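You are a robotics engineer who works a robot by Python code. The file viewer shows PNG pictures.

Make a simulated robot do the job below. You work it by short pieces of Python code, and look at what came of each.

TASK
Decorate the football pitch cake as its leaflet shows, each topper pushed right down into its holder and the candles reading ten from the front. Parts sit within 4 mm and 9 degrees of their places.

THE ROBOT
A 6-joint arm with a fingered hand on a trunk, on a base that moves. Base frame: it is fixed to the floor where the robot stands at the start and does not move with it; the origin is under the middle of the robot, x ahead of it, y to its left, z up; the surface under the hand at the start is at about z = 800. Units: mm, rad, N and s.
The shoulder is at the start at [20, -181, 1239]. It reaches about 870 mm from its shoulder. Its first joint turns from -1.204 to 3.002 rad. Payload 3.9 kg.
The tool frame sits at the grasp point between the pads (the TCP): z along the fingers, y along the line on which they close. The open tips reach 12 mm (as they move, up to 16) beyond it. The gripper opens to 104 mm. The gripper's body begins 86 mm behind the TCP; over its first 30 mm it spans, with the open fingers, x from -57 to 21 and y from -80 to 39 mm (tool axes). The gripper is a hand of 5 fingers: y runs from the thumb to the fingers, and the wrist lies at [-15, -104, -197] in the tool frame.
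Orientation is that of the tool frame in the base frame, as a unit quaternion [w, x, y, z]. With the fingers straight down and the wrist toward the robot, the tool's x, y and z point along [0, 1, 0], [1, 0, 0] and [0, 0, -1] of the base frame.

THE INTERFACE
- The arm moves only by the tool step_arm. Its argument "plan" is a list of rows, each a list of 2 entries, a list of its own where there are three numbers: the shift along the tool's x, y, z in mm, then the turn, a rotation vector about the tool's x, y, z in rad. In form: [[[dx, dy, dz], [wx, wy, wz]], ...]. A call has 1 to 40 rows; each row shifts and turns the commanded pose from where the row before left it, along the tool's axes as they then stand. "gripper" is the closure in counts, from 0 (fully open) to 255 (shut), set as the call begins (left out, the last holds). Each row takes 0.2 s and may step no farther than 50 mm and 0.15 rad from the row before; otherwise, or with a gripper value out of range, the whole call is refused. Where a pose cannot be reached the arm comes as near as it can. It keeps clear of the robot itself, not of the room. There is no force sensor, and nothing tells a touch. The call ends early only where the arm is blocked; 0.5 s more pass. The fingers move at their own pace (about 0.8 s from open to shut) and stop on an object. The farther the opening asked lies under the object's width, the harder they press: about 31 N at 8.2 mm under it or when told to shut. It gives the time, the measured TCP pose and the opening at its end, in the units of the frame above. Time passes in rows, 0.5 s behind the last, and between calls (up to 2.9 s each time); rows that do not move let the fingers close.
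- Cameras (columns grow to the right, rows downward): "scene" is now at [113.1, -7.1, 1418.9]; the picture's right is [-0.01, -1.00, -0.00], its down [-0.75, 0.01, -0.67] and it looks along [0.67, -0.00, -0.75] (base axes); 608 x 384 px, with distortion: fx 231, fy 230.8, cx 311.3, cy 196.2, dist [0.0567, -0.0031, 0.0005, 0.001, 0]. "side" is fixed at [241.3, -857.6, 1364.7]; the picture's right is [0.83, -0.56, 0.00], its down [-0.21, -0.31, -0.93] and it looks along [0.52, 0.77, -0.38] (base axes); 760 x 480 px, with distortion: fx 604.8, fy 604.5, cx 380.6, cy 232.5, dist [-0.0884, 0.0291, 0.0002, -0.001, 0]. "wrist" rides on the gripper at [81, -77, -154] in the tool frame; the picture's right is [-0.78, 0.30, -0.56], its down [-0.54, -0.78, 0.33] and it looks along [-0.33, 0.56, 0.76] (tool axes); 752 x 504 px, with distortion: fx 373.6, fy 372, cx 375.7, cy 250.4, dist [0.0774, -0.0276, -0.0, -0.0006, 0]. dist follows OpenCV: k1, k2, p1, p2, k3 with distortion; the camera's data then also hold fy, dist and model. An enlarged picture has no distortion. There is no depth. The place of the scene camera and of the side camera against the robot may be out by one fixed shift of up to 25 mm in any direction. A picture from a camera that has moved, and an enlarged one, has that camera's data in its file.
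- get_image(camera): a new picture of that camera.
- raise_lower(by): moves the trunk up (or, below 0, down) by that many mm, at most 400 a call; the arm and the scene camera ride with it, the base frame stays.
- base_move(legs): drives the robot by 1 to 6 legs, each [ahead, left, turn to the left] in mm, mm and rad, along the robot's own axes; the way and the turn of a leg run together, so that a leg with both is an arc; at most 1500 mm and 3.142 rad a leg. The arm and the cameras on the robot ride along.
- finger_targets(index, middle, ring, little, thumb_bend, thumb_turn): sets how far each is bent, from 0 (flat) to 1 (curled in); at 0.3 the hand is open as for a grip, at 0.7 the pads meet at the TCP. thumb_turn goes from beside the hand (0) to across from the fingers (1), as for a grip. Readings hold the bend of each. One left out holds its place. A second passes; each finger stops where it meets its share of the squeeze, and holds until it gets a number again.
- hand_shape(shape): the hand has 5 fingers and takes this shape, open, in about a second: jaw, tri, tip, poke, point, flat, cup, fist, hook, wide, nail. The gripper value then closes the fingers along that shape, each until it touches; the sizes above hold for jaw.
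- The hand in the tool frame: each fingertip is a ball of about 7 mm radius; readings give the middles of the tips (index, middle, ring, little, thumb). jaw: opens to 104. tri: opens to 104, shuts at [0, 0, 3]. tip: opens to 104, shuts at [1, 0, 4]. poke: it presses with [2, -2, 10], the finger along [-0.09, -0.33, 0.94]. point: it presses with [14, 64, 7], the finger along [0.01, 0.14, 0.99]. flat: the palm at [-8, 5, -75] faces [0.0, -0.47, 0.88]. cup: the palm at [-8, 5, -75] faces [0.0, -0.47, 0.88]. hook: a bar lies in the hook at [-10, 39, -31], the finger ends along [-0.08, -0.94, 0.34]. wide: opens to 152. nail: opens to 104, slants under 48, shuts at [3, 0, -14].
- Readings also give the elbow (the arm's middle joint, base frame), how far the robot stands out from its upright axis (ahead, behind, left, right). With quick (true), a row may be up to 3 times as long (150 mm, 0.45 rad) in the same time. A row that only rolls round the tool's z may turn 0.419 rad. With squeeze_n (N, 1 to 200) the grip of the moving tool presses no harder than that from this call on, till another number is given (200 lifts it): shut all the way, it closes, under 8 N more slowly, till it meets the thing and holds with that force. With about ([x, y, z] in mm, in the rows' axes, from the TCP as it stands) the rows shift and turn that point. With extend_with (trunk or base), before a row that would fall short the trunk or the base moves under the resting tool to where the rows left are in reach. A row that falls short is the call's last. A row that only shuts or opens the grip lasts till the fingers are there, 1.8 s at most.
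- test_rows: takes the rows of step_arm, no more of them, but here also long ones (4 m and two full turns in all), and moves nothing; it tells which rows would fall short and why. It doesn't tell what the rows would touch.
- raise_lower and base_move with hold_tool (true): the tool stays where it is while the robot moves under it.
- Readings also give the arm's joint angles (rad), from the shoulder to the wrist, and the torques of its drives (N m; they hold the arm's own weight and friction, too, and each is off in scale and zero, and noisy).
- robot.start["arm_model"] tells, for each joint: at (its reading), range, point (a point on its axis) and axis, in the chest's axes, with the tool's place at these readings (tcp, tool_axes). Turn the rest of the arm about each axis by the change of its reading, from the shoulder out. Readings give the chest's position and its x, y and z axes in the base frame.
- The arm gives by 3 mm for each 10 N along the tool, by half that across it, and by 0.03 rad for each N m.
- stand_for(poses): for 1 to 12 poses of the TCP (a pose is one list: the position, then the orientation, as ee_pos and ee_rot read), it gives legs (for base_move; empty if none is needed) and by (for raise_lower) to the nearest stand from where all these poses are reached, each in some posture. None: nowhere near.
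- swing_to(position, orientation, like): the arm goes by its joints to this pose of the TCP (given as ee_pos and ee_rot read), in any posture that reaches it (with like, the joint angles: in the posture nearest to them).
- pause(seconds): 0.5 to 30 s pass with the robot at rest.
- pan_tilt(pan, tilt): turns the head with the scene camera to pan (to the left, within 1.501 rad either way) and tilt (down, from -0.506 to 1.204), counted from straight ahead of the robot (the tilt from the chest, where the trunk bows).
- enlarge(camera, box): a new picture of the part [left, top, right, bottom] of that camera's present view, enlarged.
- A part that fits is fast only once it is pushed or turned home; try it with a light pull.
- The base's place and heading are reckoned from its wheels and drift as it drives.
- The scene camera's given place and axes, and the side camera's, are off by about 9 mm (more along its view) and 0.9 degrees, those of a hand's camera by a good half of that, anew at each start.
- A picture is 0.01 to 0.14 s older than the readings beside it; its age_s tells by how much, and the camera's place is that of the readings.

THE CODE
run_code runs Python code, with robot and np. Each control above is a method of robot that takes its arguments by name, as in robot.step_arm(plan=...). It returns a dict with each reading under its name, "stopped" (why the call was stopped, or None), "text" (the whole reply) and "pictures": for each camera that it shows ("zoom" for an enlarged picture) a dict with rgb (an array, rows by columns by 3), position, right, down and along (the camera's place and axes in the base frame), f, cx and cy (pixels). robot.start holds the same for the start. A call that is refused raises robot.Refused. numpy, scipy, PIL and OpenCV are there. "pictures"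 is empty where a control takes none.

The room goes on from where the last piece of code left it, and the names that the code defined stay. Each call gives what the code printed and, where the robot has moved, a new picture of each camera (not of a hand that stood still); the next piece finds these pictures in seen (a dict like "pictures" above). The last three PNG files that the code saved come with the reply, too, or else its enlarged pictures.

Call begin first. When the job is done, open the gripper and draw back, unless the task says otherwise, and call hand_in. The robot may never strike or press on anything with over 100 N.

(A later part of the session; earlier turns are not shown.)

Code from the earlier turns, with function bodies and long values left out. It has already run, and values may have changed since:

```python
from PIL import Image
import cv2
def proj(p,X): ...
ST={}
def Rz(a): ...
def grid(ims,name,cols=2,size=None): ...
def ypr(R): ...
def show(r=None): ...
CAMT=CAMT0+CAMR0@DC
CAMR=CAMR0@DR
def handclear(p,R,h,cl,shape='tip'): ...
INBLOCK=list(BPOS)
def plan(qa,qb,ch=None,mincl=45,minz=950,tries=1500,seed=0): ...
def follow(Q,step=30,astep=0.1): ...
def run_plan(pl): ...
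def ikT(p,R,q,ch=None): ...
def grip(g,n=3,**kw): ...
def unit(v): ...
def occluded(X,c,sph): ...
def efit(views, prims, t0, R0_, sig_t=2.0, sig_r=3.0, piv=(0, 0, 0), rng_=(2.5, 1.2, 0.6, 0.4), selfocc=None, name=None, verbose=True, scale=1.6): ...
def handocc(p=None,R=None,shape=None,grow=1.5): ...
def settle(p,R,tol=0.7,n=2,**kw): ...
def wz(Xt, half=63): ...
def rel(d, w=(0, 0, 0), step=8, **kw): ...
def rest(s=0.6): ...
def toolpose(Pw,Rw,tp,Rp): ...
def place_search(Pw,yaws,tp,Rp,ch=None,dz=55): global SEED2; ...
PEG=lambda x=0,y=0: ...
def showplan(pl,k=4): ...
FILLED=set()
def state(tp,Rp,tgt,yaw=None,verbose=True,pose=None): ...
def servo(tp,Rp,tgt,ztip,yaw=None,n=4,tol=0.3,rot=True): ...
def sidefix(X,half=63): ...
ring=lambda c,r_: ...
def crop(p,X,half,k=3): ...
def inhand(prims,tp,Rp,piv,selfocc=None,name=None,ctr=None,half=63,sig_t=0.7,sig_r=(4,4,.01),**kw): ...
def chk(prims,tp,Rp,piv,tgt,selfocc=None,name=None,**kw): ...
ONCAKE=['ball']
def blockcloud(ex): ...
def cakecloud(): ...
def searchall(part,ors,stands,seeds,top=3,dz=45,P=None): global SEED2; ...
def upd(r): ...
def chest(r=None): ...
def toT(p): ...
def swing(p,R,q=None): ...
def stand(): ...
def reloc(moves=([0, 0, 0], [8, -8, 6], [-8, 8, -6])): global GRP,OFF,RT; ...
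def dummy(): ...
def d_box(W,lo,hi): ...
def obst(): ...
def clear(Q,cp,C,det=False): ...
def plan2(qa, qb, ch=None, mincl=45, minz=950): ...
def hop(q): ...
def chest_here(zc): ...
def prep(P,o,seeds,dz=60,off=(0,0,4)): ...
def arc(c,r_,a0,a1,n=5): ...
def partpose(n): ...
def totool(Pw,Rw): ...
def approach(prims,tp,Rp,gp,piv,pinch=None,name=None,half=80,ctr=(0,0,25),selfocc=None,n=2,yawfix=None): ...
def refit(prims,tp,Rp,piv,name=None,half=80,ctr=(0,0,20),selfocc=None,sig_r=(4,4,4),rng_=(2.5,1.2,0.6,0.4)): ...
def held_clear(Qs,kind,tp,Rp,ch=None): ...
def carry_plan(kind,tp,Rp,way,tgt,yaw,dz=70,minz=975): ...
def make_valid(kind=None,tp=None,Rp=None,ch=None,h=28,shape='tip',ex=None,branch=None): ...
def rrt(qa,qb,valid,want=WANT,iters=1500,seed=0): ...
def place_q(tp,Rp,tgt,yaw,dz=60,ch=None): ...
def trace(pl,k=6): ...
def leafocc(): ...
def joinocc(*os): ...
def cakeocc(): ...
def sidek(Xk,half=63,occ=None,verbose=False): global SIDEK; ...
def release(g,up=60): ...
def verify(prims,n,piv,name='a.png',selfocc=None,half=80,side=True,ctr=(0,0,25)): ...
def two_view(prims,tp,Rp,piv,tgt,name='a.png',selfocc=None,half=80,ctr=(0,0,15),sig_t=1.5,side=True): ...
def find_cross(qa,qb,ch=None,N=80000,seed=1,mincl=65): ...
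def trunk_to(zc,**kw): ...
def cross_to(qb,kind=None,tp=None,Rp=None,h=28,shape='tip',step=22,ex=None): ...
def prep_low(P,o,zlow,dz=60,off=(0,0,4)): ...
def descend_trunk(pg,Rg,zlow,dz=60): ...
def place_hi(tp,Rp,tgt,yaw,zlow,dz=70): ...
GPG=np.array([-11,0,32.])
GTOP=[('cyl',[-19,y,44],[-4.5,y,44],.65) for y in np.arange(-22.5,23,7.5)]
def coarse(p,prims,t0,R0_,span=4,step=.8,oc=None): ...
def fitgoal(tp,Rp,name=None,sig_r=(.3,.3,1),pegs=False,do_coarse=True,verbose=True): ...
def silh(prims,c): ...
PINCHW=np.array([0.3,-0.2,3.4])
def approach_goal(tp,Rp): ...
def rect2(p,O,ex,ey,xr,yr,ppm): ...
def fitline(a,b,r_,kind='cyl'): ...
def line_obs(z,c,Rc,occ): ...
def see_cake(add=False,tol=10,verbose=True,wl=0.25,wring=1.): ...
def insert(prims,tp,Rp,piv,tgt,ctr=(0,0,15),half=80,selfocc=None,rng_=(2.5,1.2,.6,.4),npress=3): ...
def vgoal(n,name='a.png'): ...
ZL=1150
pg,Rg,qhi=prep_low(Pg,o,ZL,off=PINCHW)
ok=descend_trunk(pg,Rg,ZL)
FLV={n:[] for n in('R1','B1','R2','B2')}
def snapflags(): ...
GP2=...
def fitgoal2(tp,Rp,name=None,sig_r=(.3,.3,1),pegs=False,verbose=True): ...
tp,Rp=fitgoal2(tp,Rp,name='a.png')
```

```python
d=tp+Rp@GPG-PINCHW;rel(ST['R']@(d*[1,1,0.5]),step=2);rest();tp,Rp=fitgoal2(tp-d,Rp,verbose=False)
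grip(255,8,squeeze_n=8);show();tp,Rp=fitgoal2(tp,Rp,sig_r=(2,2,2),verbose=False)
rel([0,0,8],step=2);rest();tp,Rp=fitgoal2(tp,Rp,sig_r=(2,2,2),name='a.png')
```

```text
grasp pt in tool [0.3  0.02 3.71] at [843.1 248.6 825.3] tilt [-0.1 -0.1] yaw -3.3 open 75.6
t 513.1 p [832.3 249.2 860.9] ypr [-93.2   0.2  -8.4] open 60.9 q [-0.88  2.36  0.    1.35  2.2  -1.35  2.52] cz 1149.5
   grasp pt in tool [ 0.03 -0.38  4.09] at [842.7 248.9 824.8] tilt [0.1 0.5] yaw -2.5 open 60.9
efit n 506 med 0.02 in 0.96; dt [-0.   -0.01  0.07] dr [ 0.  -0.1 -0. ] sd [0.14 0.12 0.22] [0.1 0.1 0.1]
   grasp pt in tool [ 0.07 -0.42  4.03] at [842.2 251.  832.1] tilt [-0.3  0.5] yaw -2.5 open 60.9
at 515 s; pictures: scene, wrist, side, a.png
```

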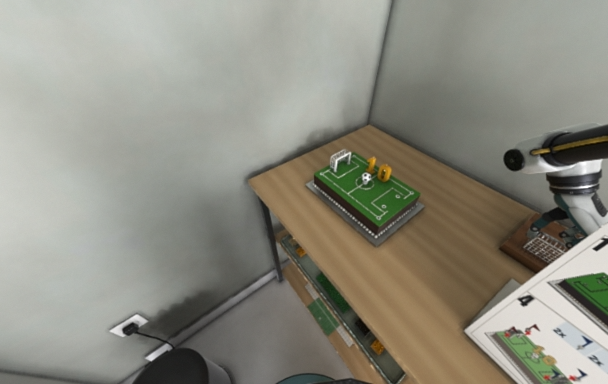

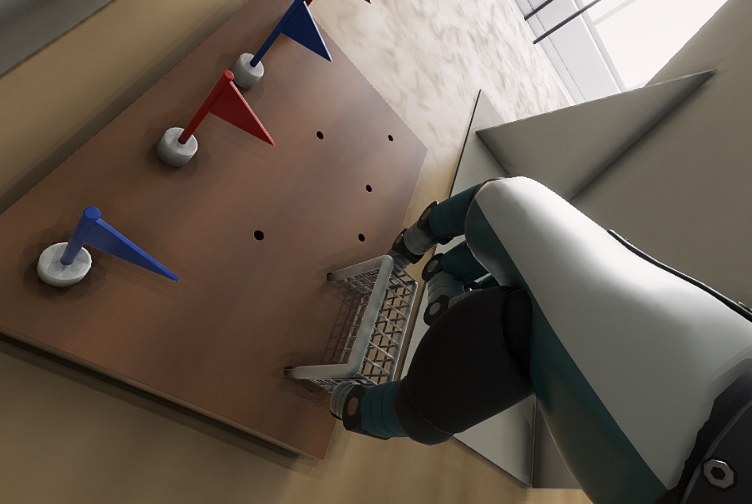

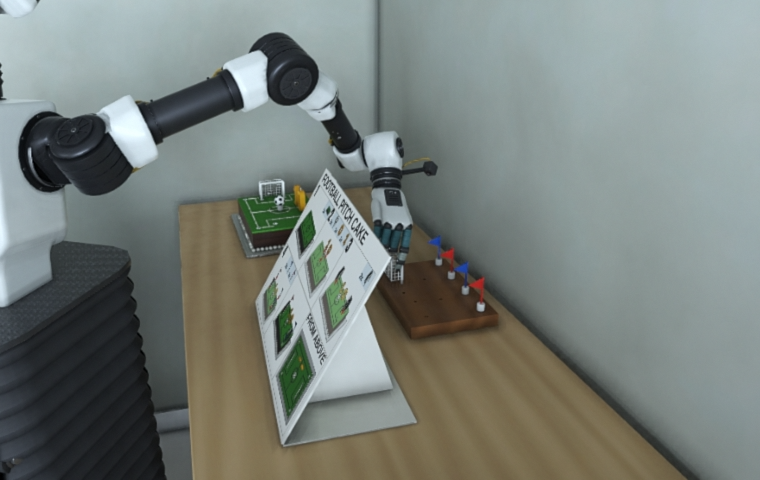

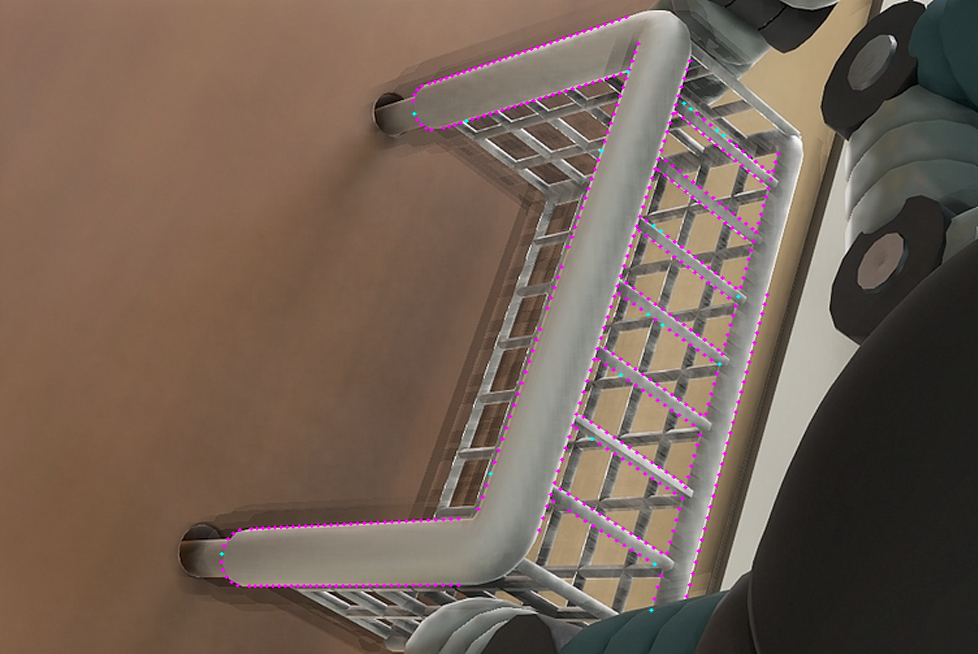

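```python
rel([0,-0.5,22],step=3);rel([0,0,30],step=10);rest();tp,Rp=fitgoal2(tp,Rp,sig_r=(2,2,2),pegs=True,name='a.png');snapflags()
INBLOCK.remove('g2');HELD=('goal',tp,Rp)
z0=ST['r']['chest position'][2];p0=ST['p'].copy()
for zc in np.linspace(z0,1340,4)[1:]:
    trunk_to(zc)
    assert np.linalg.norm((ST['p']-p0)[:2])<10
for zl in (1250,1290,1340):
    print(zl);pp,Rq,qhi=place_hi(tp,Rp,[0,-96],90,zl)
print(ypr(Rq),handclear(pp,Rq,40,cakecloud()))
```

```text
efit n 542 med 0.02 in 0.94; dt [ 0.01 -0.02  0.04] dr [ 0.1 -0.1 -0. ] sd [0.14 0.12 0.22] [0.1 0.1 0.1]
   grasp pt in tool [ 0.52 -0.34  4.1 ] at [842.1 247.3 885.8] tilt [-0.3  0.7] yaw -3.2 open 61.3
t 520.2 p [832.  249.1 983.7] ypr [-93.2   0.2  -8.4] open 60.7 q [-0.84  2.38  0.    1.31  2.21 -1.48  2.48] cz 1213.4
t 521.6 p [ 830.6  247.8 1046.1] ypr [-93.2   0.2  -8.4] open 60.7 q [-0.92  2.42  0.    1.25  2.26 -1.47  2.45] cz 1277.2
t 522.9 p [ 831.7  250.2 1108.9] ypr [-93.2   0.2  -8.4] open 60.7 q [-0.96  2.43  0.    1.23  2.28 -1.47  2.44] cz 1340.3
1250
90 [-0. -1. -9.] score 98 leaf 98 wall 251 smin 111 jm 0.21[ 0.56 -0.07  0.    1.39 -0.68 -1.65  0.83]
[[1250.0, 0.0, 170.2, 251.5, 121.4, 116.3, 0.2], [1280.1, 0.0, 184.7, 251.5, 153.3, 115.9, 0.2], [1310.2, 0.0, 199.5, 251.5, 185.3, 115.3, 0.2], [1340.3, 0.0, 214.4, 251.5, 217.3, 114.7, 0.2]]
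1290
90 [-0. -1. -9.] score 109 leaf 109 wall 251 smin 106 jm 0.30[ 0.52 -0.07  0.    1.3  -0.67 -1.55  0.9 ]
[[1290.0, 0.0, 184.2, 251.5, 149.6, 112.9, 0.3], [1306.8, 0.0, 192.6, 251.5, 167.4, 112.5, 0.3], [1323.5, 0.0, 201.1, 251.5, 185.3, 112.1, 0.3], [1340.3, 0.0, 209.6, 251.5, 203.1, 111.7, 0.3]]
1340
90 [-0. -1. -9.] score 109 leaf 109 wall 251 smin 96 jm 0.33[ 0.49 -0.06  0.    1.15 -0.67 -1.42  1.  ]
[[1340.0, 0.0, 205.7, 251.5, 163.6, 106.7, 0.3], [1340.1, 0.0, 205.7, 251.5, 163.7, 106.7, 0.3], [1340.2, 0.0, 205.8, 251.5, 163.8, 106.7, 0.3], [1340.3, 0.0, 205.8, 251.5, 163.8, 106.7, 0.3]]
[-0.032 -0.503 -8.785] 55.80967896310217
at 523 s; pictures: scene, wrist, side, a.png
```

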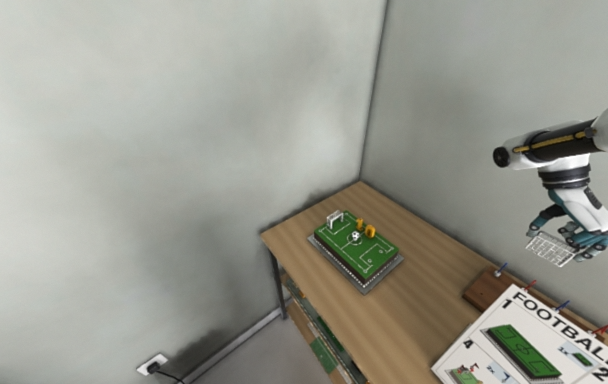

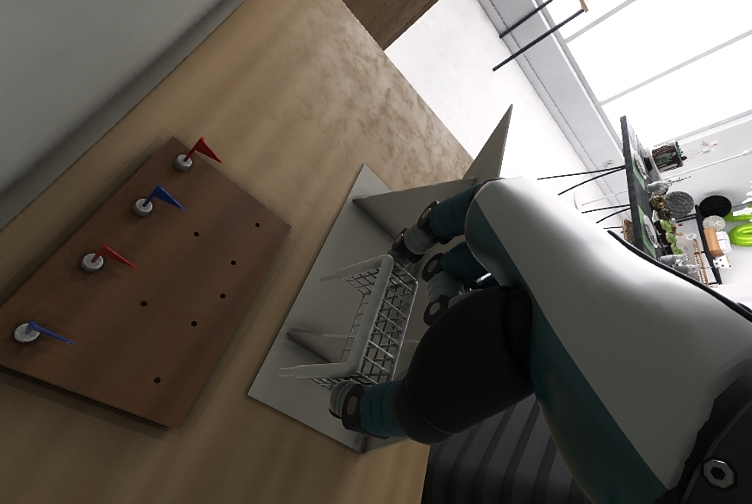

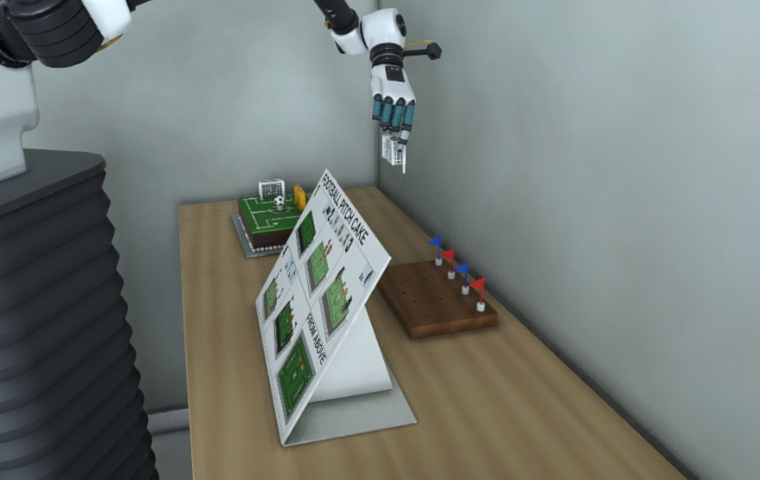

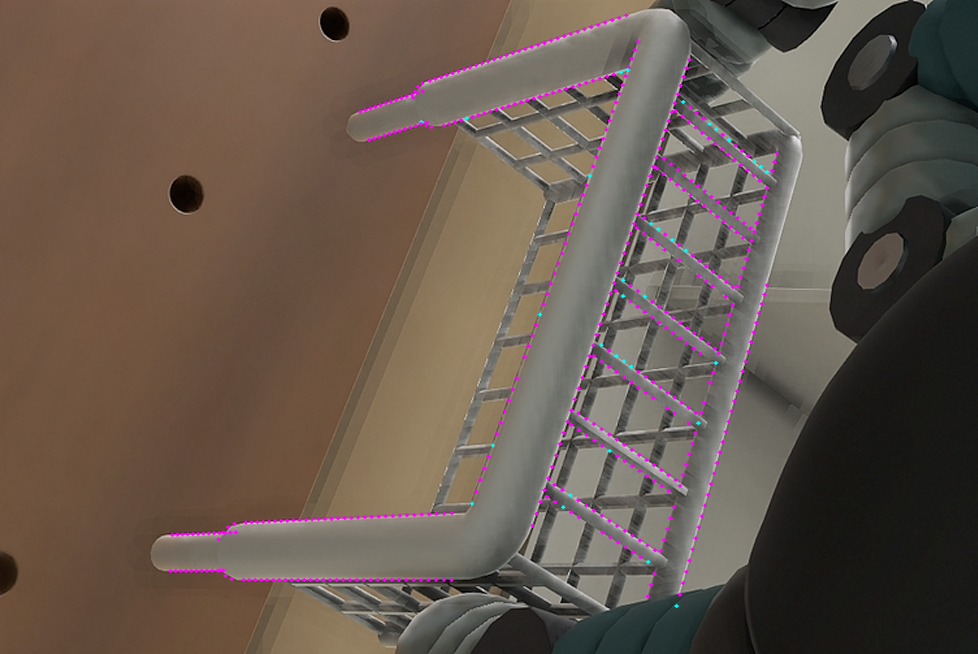

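```python
ZL=1290;pp,Rq,qhi=place_hi(tp,Rp,[0,-96],90,ZL)
ok=cross_to(qhi,'goal',tp,Rp,h=31);print(ok);show()
if ok:
    ok=descend_trunk(pp,Rq,ZL,dz=70);rest()
    tp,Rp=fitgoal2(tp,Rp,sig_r=(2,2,2),pegs=True,name='a.png');HELD=('goal',tp,Rp)
    state(tp,Rp,[0,-96],pose=see_cake())
```

```text
90 [-0. -1. -9.] score 109 leaf 109 wall 251 smin 106 jm 0.30[ 0.52 -0.07  0.    1.3  -0.67 -1.55  0.9 ]
[[1290.0, 0.0, 184.2, 251.5, 149.6, 112.9, 0.3], [1306.8, 0.0, 192.6, 251.5, 167.4, 112.5, 0.3], [1323.5, 0.0, 201.1, 251.5, 185.3, 112.1, 0.3], [1340.3, 0.0, 209.6, 251.5, 203.1, 111.7, 0.3]]
44462 11100 937
path n 26 min leaf/wall/hand/smin/jm/down [117.59  35.01  70.    24.59   0.15   0.93] ends [110.   48.9  70.   52.8   0.1   1. ] [134.2  64.5  70.   24.6   0.5   0.9]
path n 25 min leaf/wall/hand/smin/jm/down [48.51 98.75 75.   30.51  0.19  0.98] ends [ 85.6 100.   75.   26.7   0.2   1. ] [200.4 252.6  75.  111.7   0.3   1. ]
t 530.5 p [ 868.2  120.5 1030.9] ypr [-44.8  -0.2 -14.8] open 60.8 q [ 0.05  1.14  0.    1.47  0.49 -1.85  1.5 ] cz 1340.6
path n 25 min leaf/wall/hand/smin/jm/down [46.6  99.37 75.   30.87  0.19  0.98] ends [ 83.  100.7  75.   27.    0.2   1. ] [198.6 256.4  75.  111.7   0.3   1. ]
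True
t 538.2 p [ 681.7  542.9 1010. ] ypr [-0.1 -0.8 -8.6] open 60.8 q [ 0.59 -0.06  0.    1.4  -0.66 -1.7   0.79] cz 1341.2
t 540.2 p [679.7 548.8 998.2] ypr [-0.  -0.6 -8.8] open 60.8 q [ 0.6  -0.08  0.    1.39 -0.68 -1.7   0.79] cz 1323.4
t 541.2 p [678.8 548.1 981.4] ypr [-0.  -0.6 -8.8] open 60.8 q [ 0.6  -0.08  0.    1.39 -0.68 -1.7   0.79] cz 1309.5
t 542.2 p [678.7 546.9 963. ] ypr [-0.  -0.6 -8.8] open 60.8 q [ 0.61 -0.08  0.    1.4  -0.69 -1.71  0.78] cz 1287.2
efit n 546 med 0.02 in 0.96; dt [-0.01  0.01  0.1 ] dr [ 0.1 -0.1 -0. ] sd [0.13 0.12 0.21] [0.1 0.1 0.1]
   grasp pt in tool [ 0.21 -0.23  4.04] at [678.9 558.5 925.1] tilt [0.3 0. ] yaw 90.3 open 60.8
holders ['gRf', 'gRb', 'FR', 'BR'] lines 272 rms 0.06 tool [   0.37 -105.53  105.48] cake at [678.6 653.4 855.6] drot [ 0.05  0.1  -0.02]
tip [-0.29  0.96 51.43] seat [-0.16  1.   69.43] tilt [0.4 0.1] yaw 90.1
at 543 s; pictures: scene, wrist, side, a.png
```

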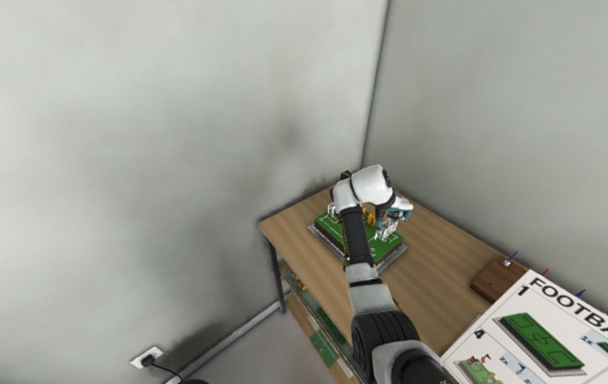

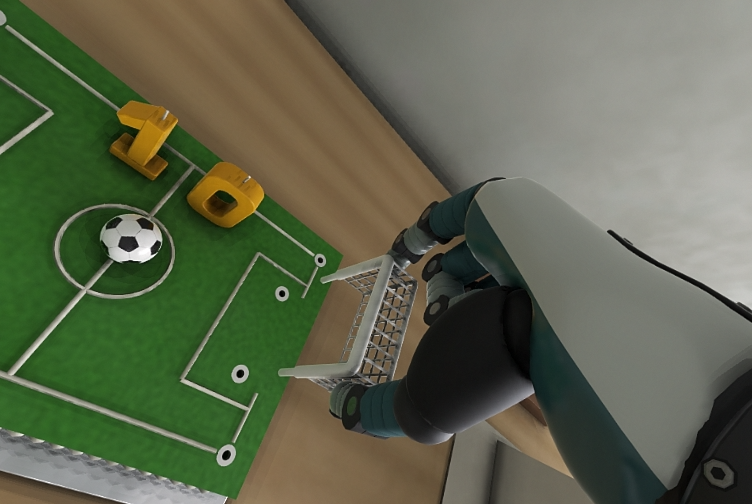

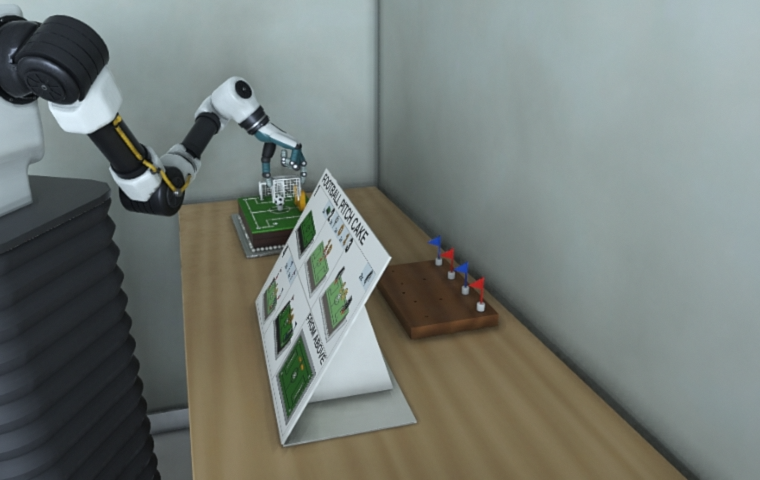

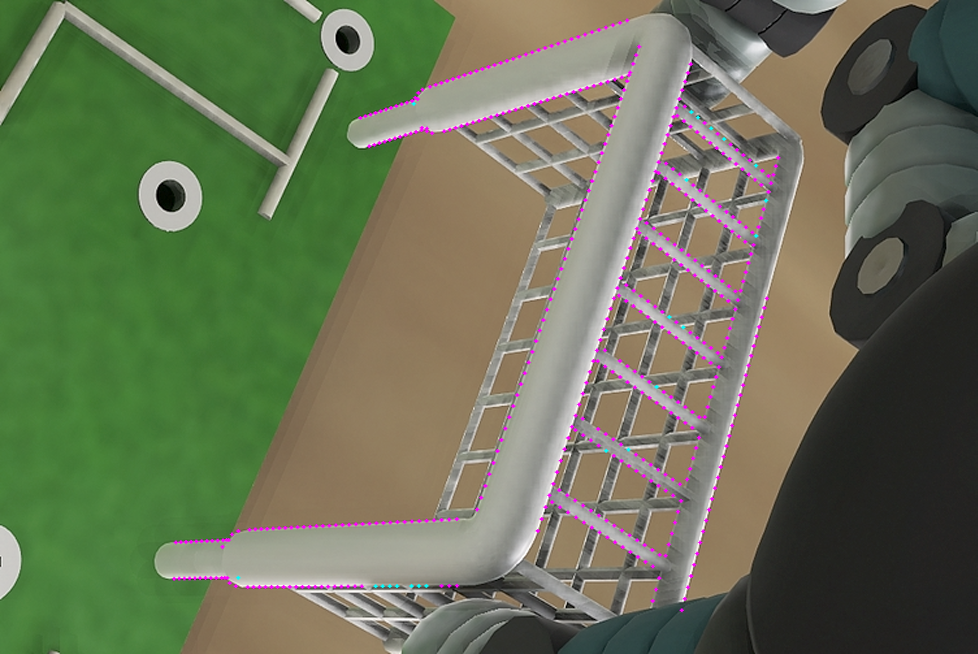

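```python
pt,Rt=servo(tp,Rp,[0,-96],20.,yaw=90,n=1)
pt,Rt=servo(tp,Rp,[0,-96],4.,yaw=90,n=3)
tp,Rp=fitgoal2(tp,Rp,sig_r=(2,2,2),pegs=True,name='a.png');HELD=('goal',tp,Rp);s=state(tp,Rp,[0,-96])
```

```text
tip [-0.29  0.97 51.44] seat [-0.16  1.   69.43] tilt [0.4 0.1] yaw 90.1
tip [ 0.04  0.34 19.84] seat [ 0.17  0.37 37.84] tilt [0.4 0.1] yaw 90.1
tip [ 0.05  0.34 19.84] seat [ 0.17  0.37 37.84] tilt [0.4 0.1] yaw 90.1
tip [-0.19 -0.86  4.06] seat [-0.07 -0.84 22.06] tilt [0.4 0.1] yaw 90.1
tip [0.32 0.09 4.21] seat [ 0.45  0.12 22.21] tilt [0.4 0.1] yaw 90.1
tip [0.37 0.04 4.18] seat [ 0.49  0.07 22.18] tilt [0.4 0.1] yaw 90.1
efit n 552 med 0.02 in 0.96; dt [ 0.   -0.01  0.06] dr [ 0.1 -0.1 -0. ] sd [0.13 0.12 0.2 ] [0.1 0.1 0.1]
   grasp pt in tool [ 0.19 -0.21  4.06] at [678.8 557.3 879.9] tilt [0.3 0.1] yaw 90.3 open 60.8
tip [ 0.41 -0.02  4.17] seat [ 0.52  0.02 22.17] tilt [0.4 0.1] yaw 90.1
at 548 s; pictures: scene, wrist, side, a.png
```

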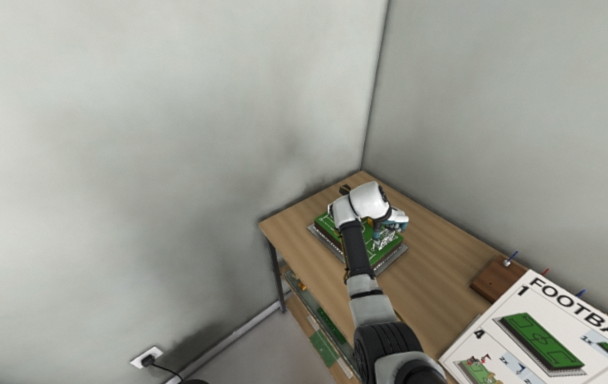

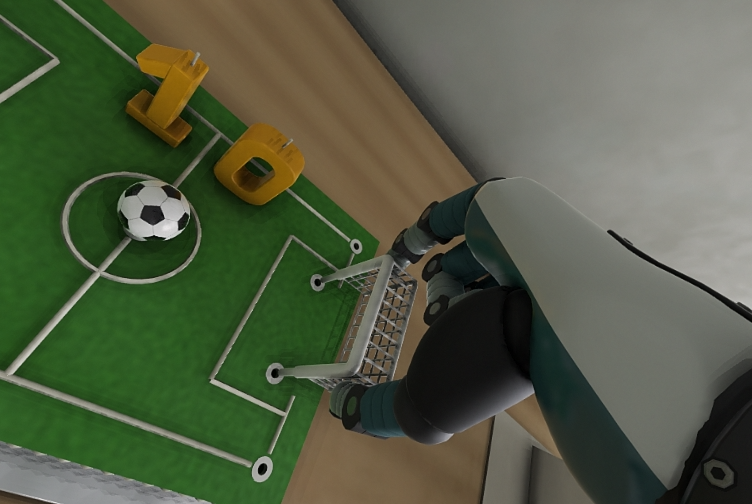

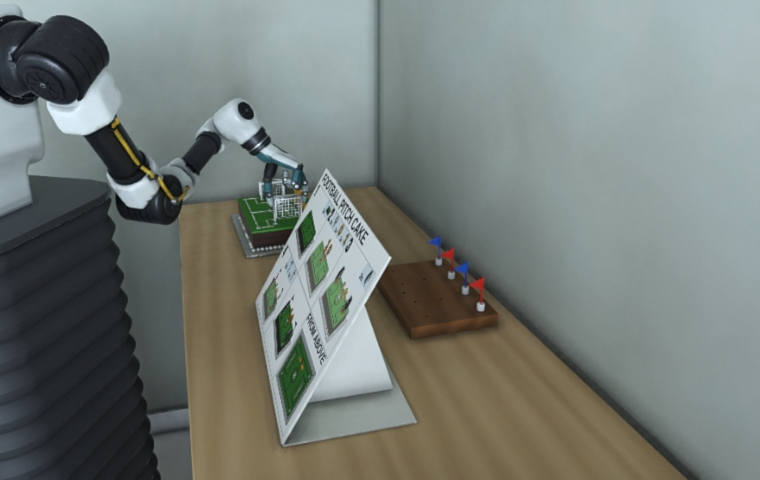

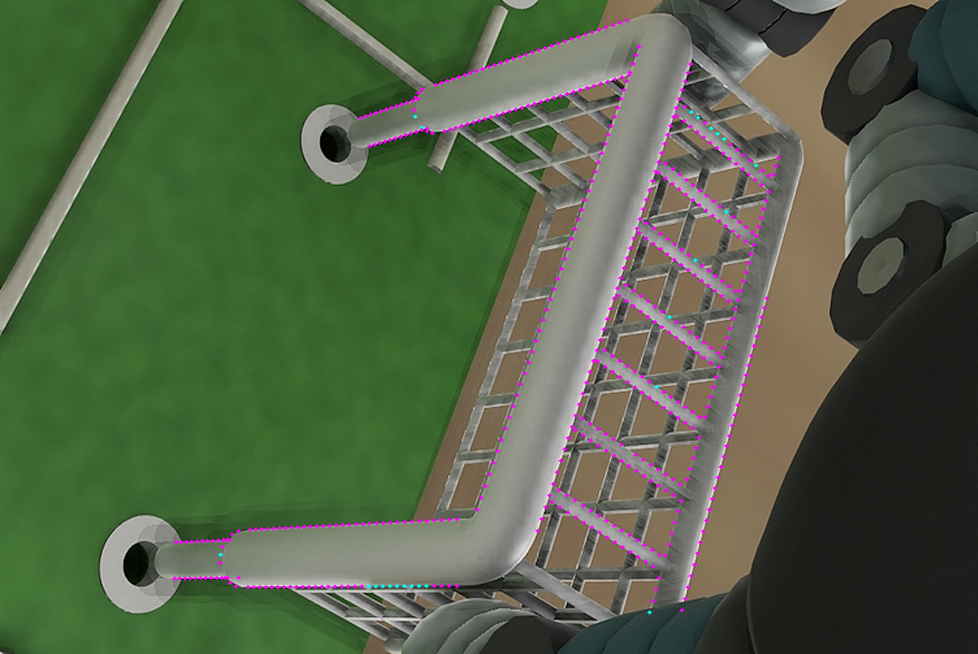

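```python
FILLED.update({'gRf','gRb'})
ok=insert(GP2+GTOP,tp,Rp,GPG,[0,-96],ctr=(-8,0,18),half=105,rng_=(1.2,.8,.5,.4));print(ok)
t2,R2=fitgoal2(tp,Rp,sig_r=(2,2,2),name='a.png');s=state(t2,R2,[0,-96])
```

```text
seat [ 0.5  0.  22.2] part [ 0.5 -0.  22.1] tilt [0.3 0.2] yaw 90.2 slip 0.0 rot 0.0 tq 15.06 6.55
seat [-0.7  0.8 14.3] part [-0.6  0.3 14.4] tilt [1.  0.1] yaw 90.8 slip 0.8 rot 1.0 tq 14.42 6.62
seat [ 1.1 -0.4  8.8] part [ 0.6 -0.1  8.9] tilt [ 1.1 -0.1] yaw 89.9 slip 0.3 rot 0.9 tq 14.93 6.85
seat [-0.2  0.   3.1] part [-0.4  0.4  3.2] tilt [ 0.8 -0.1] yaw 89.9 slip 0.2 rot 0.6 tq 14.89 7.09
seat [-0.3  0.4  0. ] part [-0.5  0.5 -0. ] tilt [0.6 0.1] yaw 90.1 slip 0.1 rot 0.3 tq 14.32 6.95
seat [-0.3  0.6 -0.8] part [-0.4  0.5 -0.4] tilt [-0.   0.1] yaw 90.2 slip 0.5 rot 0.2 tq 13.53 5.94
seat [-0.3  0.2 -1.2] part [-0.6  0.  -0.5] tilt [-0.1  0.2] yaw 90.4 slip 0.8 rot 0.4 tq 12.48 5.86
True
efit n 498 med 0.02 in 0.95; dt [-0.01  0.    0.09] dr [ 0.1 -0.1 -0. ] sd [0.14 0.12 0.22] [0.1 0.2 0.1]
   grasp pt in tool [ 0.07 -0.65  3.3 ] at [679.5 557.6 856.2] tilt [-0.2  0. ] yaw 90.5 open 60.4
tip [ -0.63   0.09 -18.39] seat [-0.65  0.13 -0.39] tilt [-0.   0.1] yaw 90.3
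at 558 s; pictures: scene, wrist, side, a.png
```

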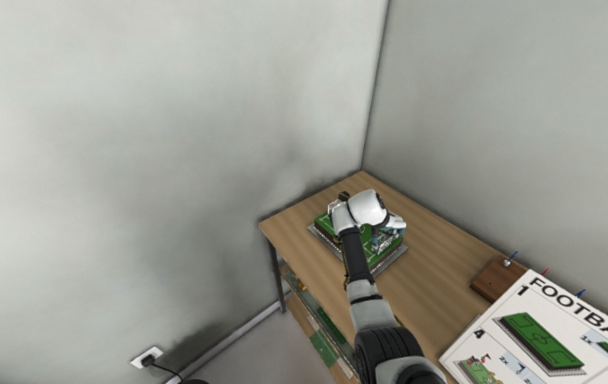

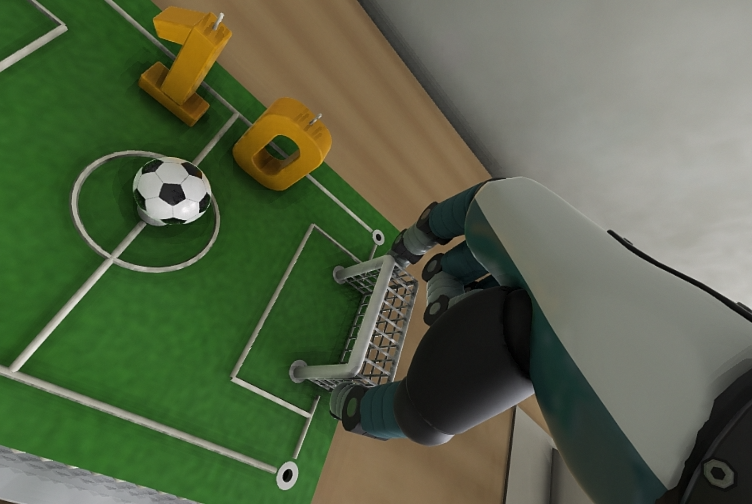

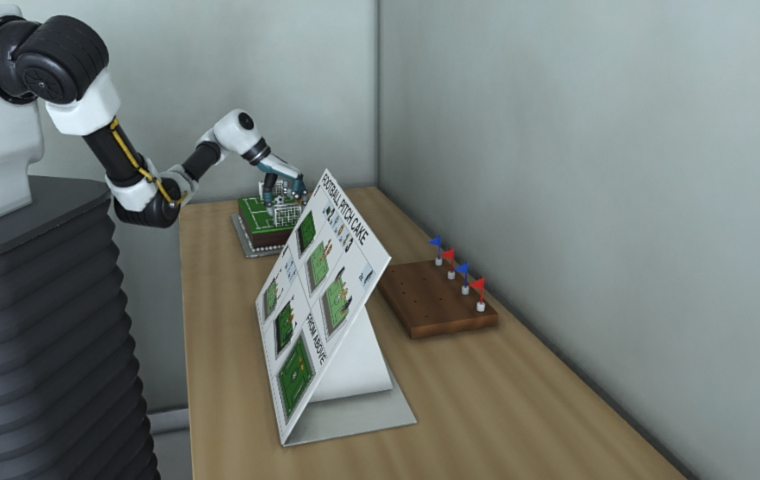

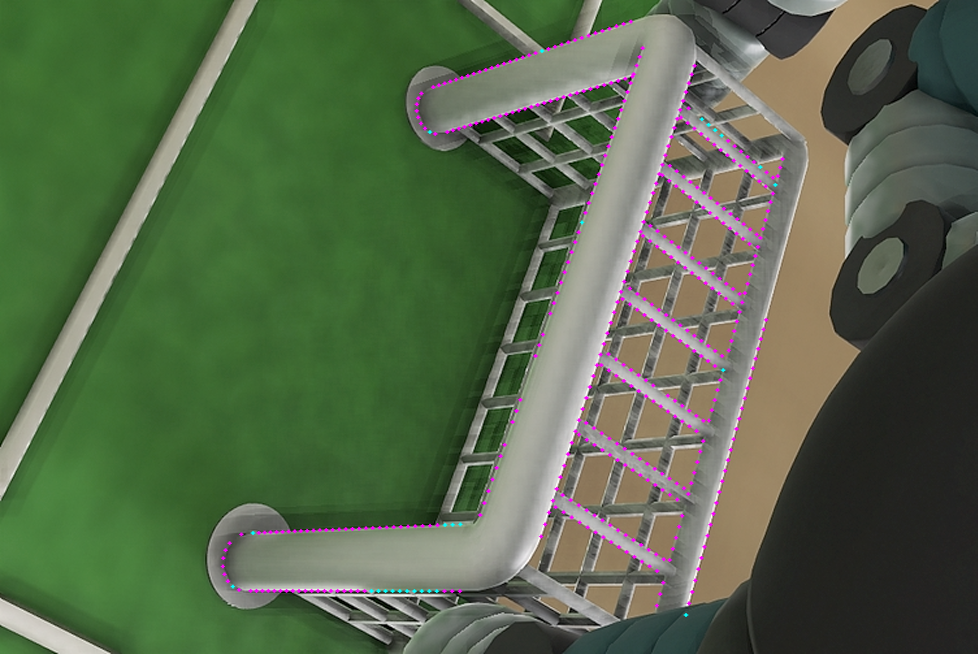

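```python
rel([0,0,1.3],step=1.);rest()
release(68)
HELD=None;ONCAKE.append('gR');OB=obst()
pt,Rt=see_cake();O=np.array([0,-96,0.]);Rw=Rz(np.radians(90))
t2,R2=fitgoal2(Rt.T@(O-pt),Rt.T@Rw,name='a.png',sig_r=(2,2,2));s=state(t2,R2,[0,-96],pose=(pt,Rt))
print({n:len(v) for n,v in FLV.items()})
grid([v[0]['rgb'] for v in (FLV['R2'][0],FLV['R2'][1],FLV['B2'][1],FLV['B1'][0])],'b.png',2)
```

```text
t 560.8 p [678.9 546.3 890.2] ypr [-0.  -0.5 -8.9] open 76.6 q [ 0.53 -0.07  0.    1.29 -0.67 -1.55  0.9 ] cz 1287.9
holders ['FR', 'BR'] lines 349 rms 0.06 tool [   1.05 -107.05   94.03] cake at [678.  652.8 856.9] drot [ 0.04  0.09 -0.  ]
efit n 515 med 0.04 in 0.99; dt [-0.01 -0.    0.07] dr [ 0.  -0.1 -0. ] sd [0.09 0.09 0.22] [0.1 0.1 0.1]
   grasp pt in tool [ 9.81 -0.74 61.62] at [678.2 556.8 856.5] tilt [-0.3  0.2] yaw 90.6 open 76.6
tip [ -0.41  -0.05 -18.39] seat [-0.43  0.01 -0.39] tilt [-0.1  0.2] yaw 90.4
{'R1': 2, 'B1': 3, 'R2': 3, 'B2': 3}
at 564 s; pictures: scene, wrist, side, a.png, b.png
```

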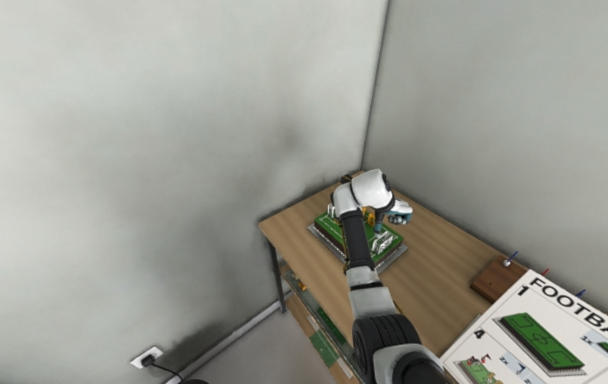

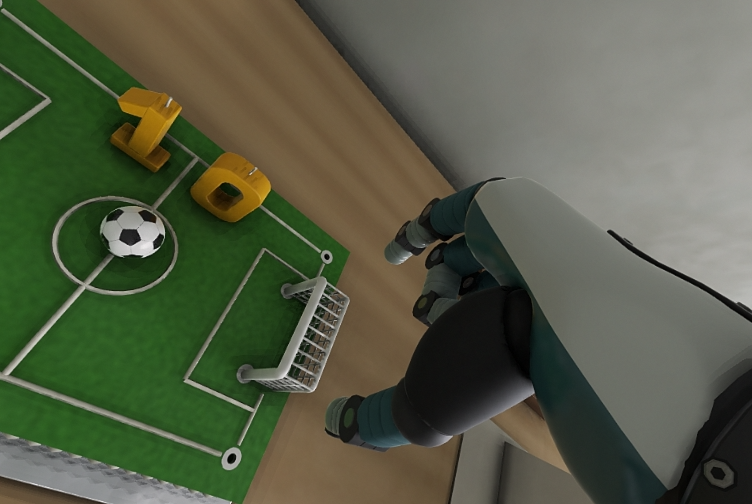

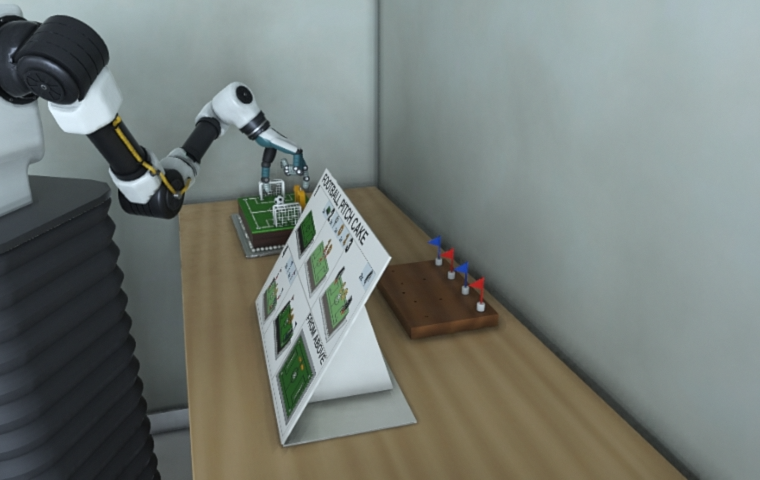

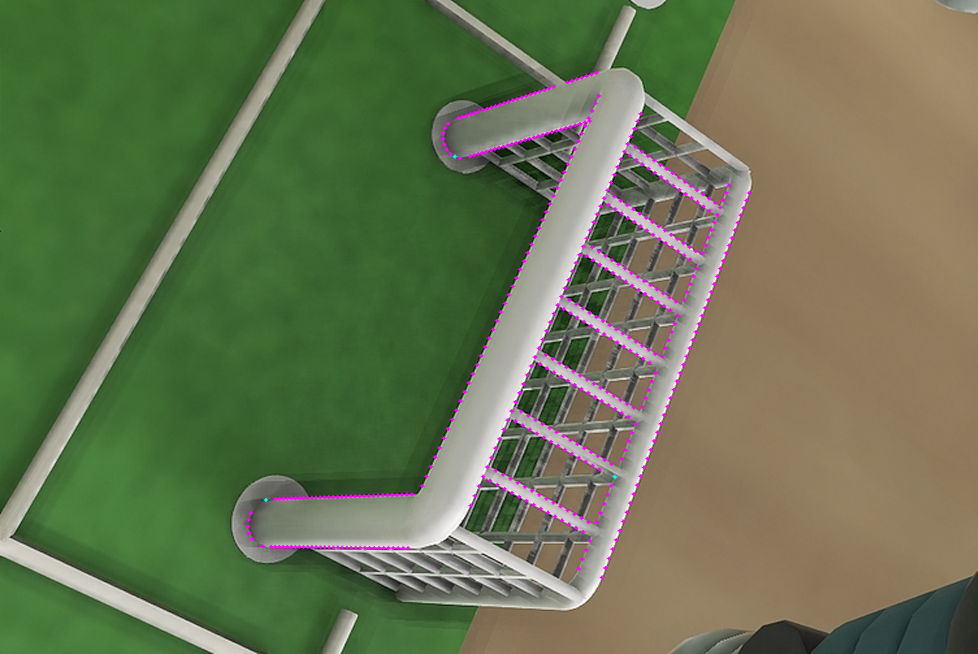

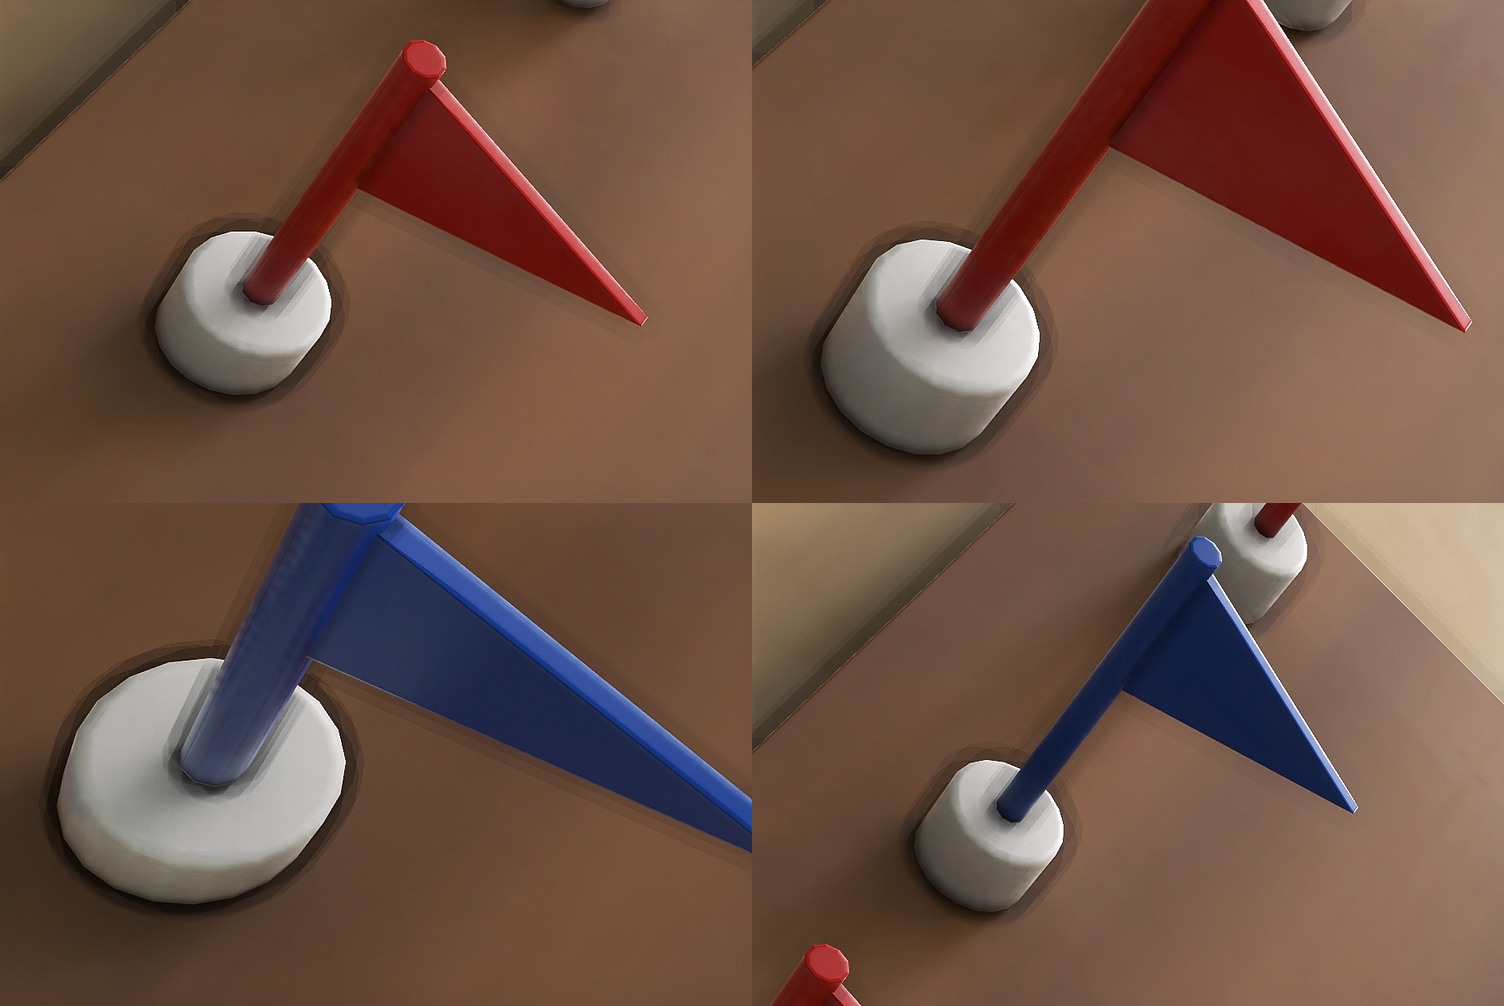

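```python
FP=dict(rb=6.9,hb=14.,fi=0.9,rp=1.78,hp=68.,zlo=44.,zhi=66.,xt=28.,zt=55.,ht=0.7)
def flagsil(c,fp,peg=False):
    rb,hb,fi,rp,hp,zlo,zhi,xt,zt,ht=[fp[k] for k in('rb','hb','fi','rp','hp','zlo','zhi','xt','zt','ht')]
    P=[];Tn=[];G=[];ez=np.array([0,0,1.]);ch=unit(c*[1,1,0]);a0=np.arctan2(c[1],c[0]);D=np.hypot(c[0],c[1])
    er=lambda a:np.array([np.cos(a),np.sin(a),0.])
    def cyl(r_,z0,z1,n,g):
        da=np.arccos(min(.99,r_/D))
        for sg in(-1,1):
            for z in np.linspace(z0,z1,n): P.append(r_*er(a0+sg*da)+ez*z);Tn.append(ez);G.append(g)
        return da
    def rim(r_,z,f,top,n,da,g):
        for t in (np.linspace(da+.12,2*np.pi-da-.12,n) if top else np.linspace(-da+.12,da-.12,n)):
            e=er(a0+t);X=(r_-f)*e+ez*(z-f if top else z+f);tg=np.cross(ez,e);s=unit(np.cross(tg,X-c));s*=np.sign(s@(e+(ez if top else -ez)));P.append(X+f*s);Tn.append(tg);G.append(g)
    da=cyl(rb,fi+.5,hb-fi-.5,9,0);rim(rb,hb,fi,True,20,da,0);rim(rb,0,fi,False,20,da,0)
    da=cyl(rp,hb+1,hp-1,44,1);rim(rp,hp,.2,True,7,da,2)
    if peg: da=cyl(1.98,-15,-1,13,3)
    for (za,up) in((zhi,1),(zlo,-1)):
        A=np.array([0,0,za]);B=np.array([xt,0,zt]);tg=unit(B-A);nr=np.cross(tg,[0,1,0]);nr*=np.sign(nr[2])*up;vis=nr@(c-A)>0;y=ht*np.sign(c[1])*(-1 if vis else 1)
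        for t in np.linspace(.13,.97,22): P.append(A+(B-A)*t+[0,y,0]);Tn.append(tg);G.append(4)
    P,Tn,G=np.array(P),np.array(Tn),np.array(G);d=c-P
    # hidden by / lying over the pennant
    s=-P[:,1]/d[:,1];Q=P+s[:,None]*d;m=ht*np.linalg.norm(d,axis=1)/abs(d[:,1])+.6
    inp=(Q[:,0]>0)&(Q[:,2]<zhi+(zt-zhi)*Q[:,0]/xt+m)&(Q[:,2]>zlo+(zt-zlo)*Q[:,0]/xt-m)&(Q[:,0]<xt+m)
    k=~(inp&(G!=4))
    s=-(P[:,:2]*d[:,:2]).sum(1)/(d[:,:2]**2).sum(1);Q=P+s[:,None]*d
    k&=~((np.hypot(Q[:,0],Q[:,1])<rp+.7)&(Q[:,2]>hb-3)&(Q[:,2]<hp+3)&np.isin(G,(0,4)))
    s=(0-P[:,2])/d[:,2];Q=P+s[:,None]*d;s2=(hb/2-P[:,2])/d[:,2];Q2=P+s2[:,None]*d
    k&=~((G==3)&((np.hypot(Q[:,0],Q[:,1])<rb+.5)|(np.hypot(Q2[:,0],Q2[:,1])<rb+.5)))
    return P,Tn,k
if '_silh_h' not in globals(): _silh_h=silh
def silh(prims,c):
    if prims[0][0]=='flag':
        P,Tn,k=flagsil(c,FP,prims[0][1]);return P[k],Tn[k]
    return _silh_h(prims,c)
FL0=[('flag',False)];FL1=[('flag',True)]
def coarse2(p,prims,t0,R0_,span=5,step=.7,oc=None,yaws=(0,),piv=(0,0,0)):
    im=np.sqrt(cv2.GaussianBlur(p['rgb'].astype(np.float32),(0,0),1.5)+8);best=(-1e9,);piv=np.array(piv,float)
    sm=lambda Q:cv2.remap(im,Q[None,:,0].astype(np.float32),Q[None,:,1].astype(np.float32),cv2.INTER_LINEAR,borderMode=cv2.BORDER_REPLICATE)[0]
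    for yw in yaws:
        R=R0_@Rz(np.radians(yw));t=t0+R0_@piv-R@piv
        c=R.T@(p['position']-t);P,Tn=silh(prims,c);X=P@R.T+t;k=~occluded(X,p['position'],oc);X,Tn=X[k],Tn[k]
        uv=proj(p,X);tn=proj(p,X+.2*Tn@R.T)-uv;tn/=np.linalg.norm(tn,axis=1)[:,None];n=np.c_[-tn[:,1],tn[:,0]]
        ppm=p['f']/((X.mean(0)-p['position'])@p['along']);ray_=unit(X.mean(0)-p['position']);a=unit(np.cross(ray_,p['down']));b=np.cross(ray_,a)
        for dz in(-3,0,3):
            for i in np.arange(-span,span+.01,step):
                for j in np.arange(-span,span+.01,step):
                    d=a*i+b*j+ray_*dz;u=proj(p,X+d);s=np.minimum(np.linalg.norm(sm(u-.6*ppm*n)-sm(u+.6*ppm*n),axis=1),3).mean()
                    if s>best[0]:best=(s,t+d,R)
    return best[1],best[2]
outs=[];FF=[]
for n,vs in FLV.items():
    for (z,t,R,p_,R_) in vs:
        t1,R1=coarse2(z,FL0,t,R)
        t1,R1=efit([(z,None)],FL0,t1,R1,sig_t=3,sig_r=[.5,.5,3],piv=[0,0,0],rng_=(1.5,1.,.6),verbose=True,name='t.png',scale=.6)
        Rw=R_@R1;print('  ',n,(p_+R_@t1).round(1),np.degrees(Rw[:2,2]).round(1),'%.1f'%np.degrees(np.arctan2(Rw[1,0],Rw[0,0])));FF.append((n,z,t1,R1,p_,R_));outs.append(np.array(Image.open('t.png')))
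grid(outs,'a.png',3)
```

```text
efit n 160 med 0.08 in 0.82; dt [0.84 2.96 2.38] dr [-0.  -0.1  0. ] sd [0.2  1.12 0.96] [0.4 0.1 0.8]
   R1 [938.1  62.9 819.2] [ 0.1 -0.1] 177.1
efit n 159 med 0.07 in 0.82; dt [0.58 2.07 1.73] dr [-0.1 -0.1  0.2] sd [0.2  1.1  0.95] [0.4 0.1 0.8]
   R1 [937.5  63.5 820.2] [ 0.  -0.1] 177.3
efit n 172 med 0.07 in 0.80; dt [ 0.   -1.38 -1.44] dr [ 0.1  0.1 -0.3] sd [0.18 0.69 0.88] [0.3 0.1 0.5]
   B1 [942.  137.2 822.9] [-0.1  0.1] 176.8
efit n 147 med 0.10 in 0.86; dt [0.29 2.39 1.74] dr [ 0.  -0.1  0.1] sd [0.16 0.71 0.64] [0.4 0.2 0.9]
   B1 [942.7 135.5 822.4] [0.1 0. ] 177.2
efit n 172 med 0.08 in 0.80; dt [-0.3  -2.48 -2.3 ] dr [-0.   0.1 -0.3] sd [0.19 0.69 0.89] [0.3 0.1 0.5]
   B1 [941.3 138.1 824.1] [-0.1  0. ] 176.8
efit n 173 med 0.04 in 0.95; dt [-0.17 -1.32 -1.81] dr [ 0.1  0.  -0.3] sd [0.21 0.47 1.01] [0.2 0.1 0.4]
   R2 [945.8 207.3 822.8] [-0.   0.1] 176.9
efit n 154 med 0.05 in 0.93; dt [-0.2  -0.74 -0.6 ] dr [ 0.1  0.1 -0.4] sd [0.15 0.42 0.66] [0.3 0.1 0.6]
   R2 [946.5 208.1 824.7] [-0.1  0.1] 176.7
efit n 173 med 0.05 in 0.94; dt [-0.29 -0.42 -1.02] dr [ 0.1  0.1 -0.3] sd [0.21 0.47 1.01] [0.2 0.1 0.4]
   R2 [945.1 208.3 824.4] [-0.1  0.1] 176.9
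efit n 165 med 0.03 in 0.96; dt [-0.71 -0.1  -3.04] dr [ 0.1 -0.1 -0.2] sd [0.25 0.21 1.26] [0.2 0.1 0.3]
   B2 [949.5 277.3 823.2] [0.1 0.1] 177.0
efit n 149 med 0.02 in 0.98; dt [-1.22 -1.31 -4.44] dr [ 0.1 -0.1 -0.3] sd [0.19 0.2  0.91] [0.2 0.1 0.5]
   B2 [950.2 278.2 824.9] [0.1 0.1] 176.8
efit n 165 med 0.03 in 0.96; dt [-0.21 -0.36 -2.01] dr [ 0.1 -0.  -0.1] sd [0.25 0.2  1.27] [0.2 0.1 0.3]
   B2 [948.8 278.3 824.9] [0.1 0.1] 177.0
at 564 s; pictures: t.png, a.png
```

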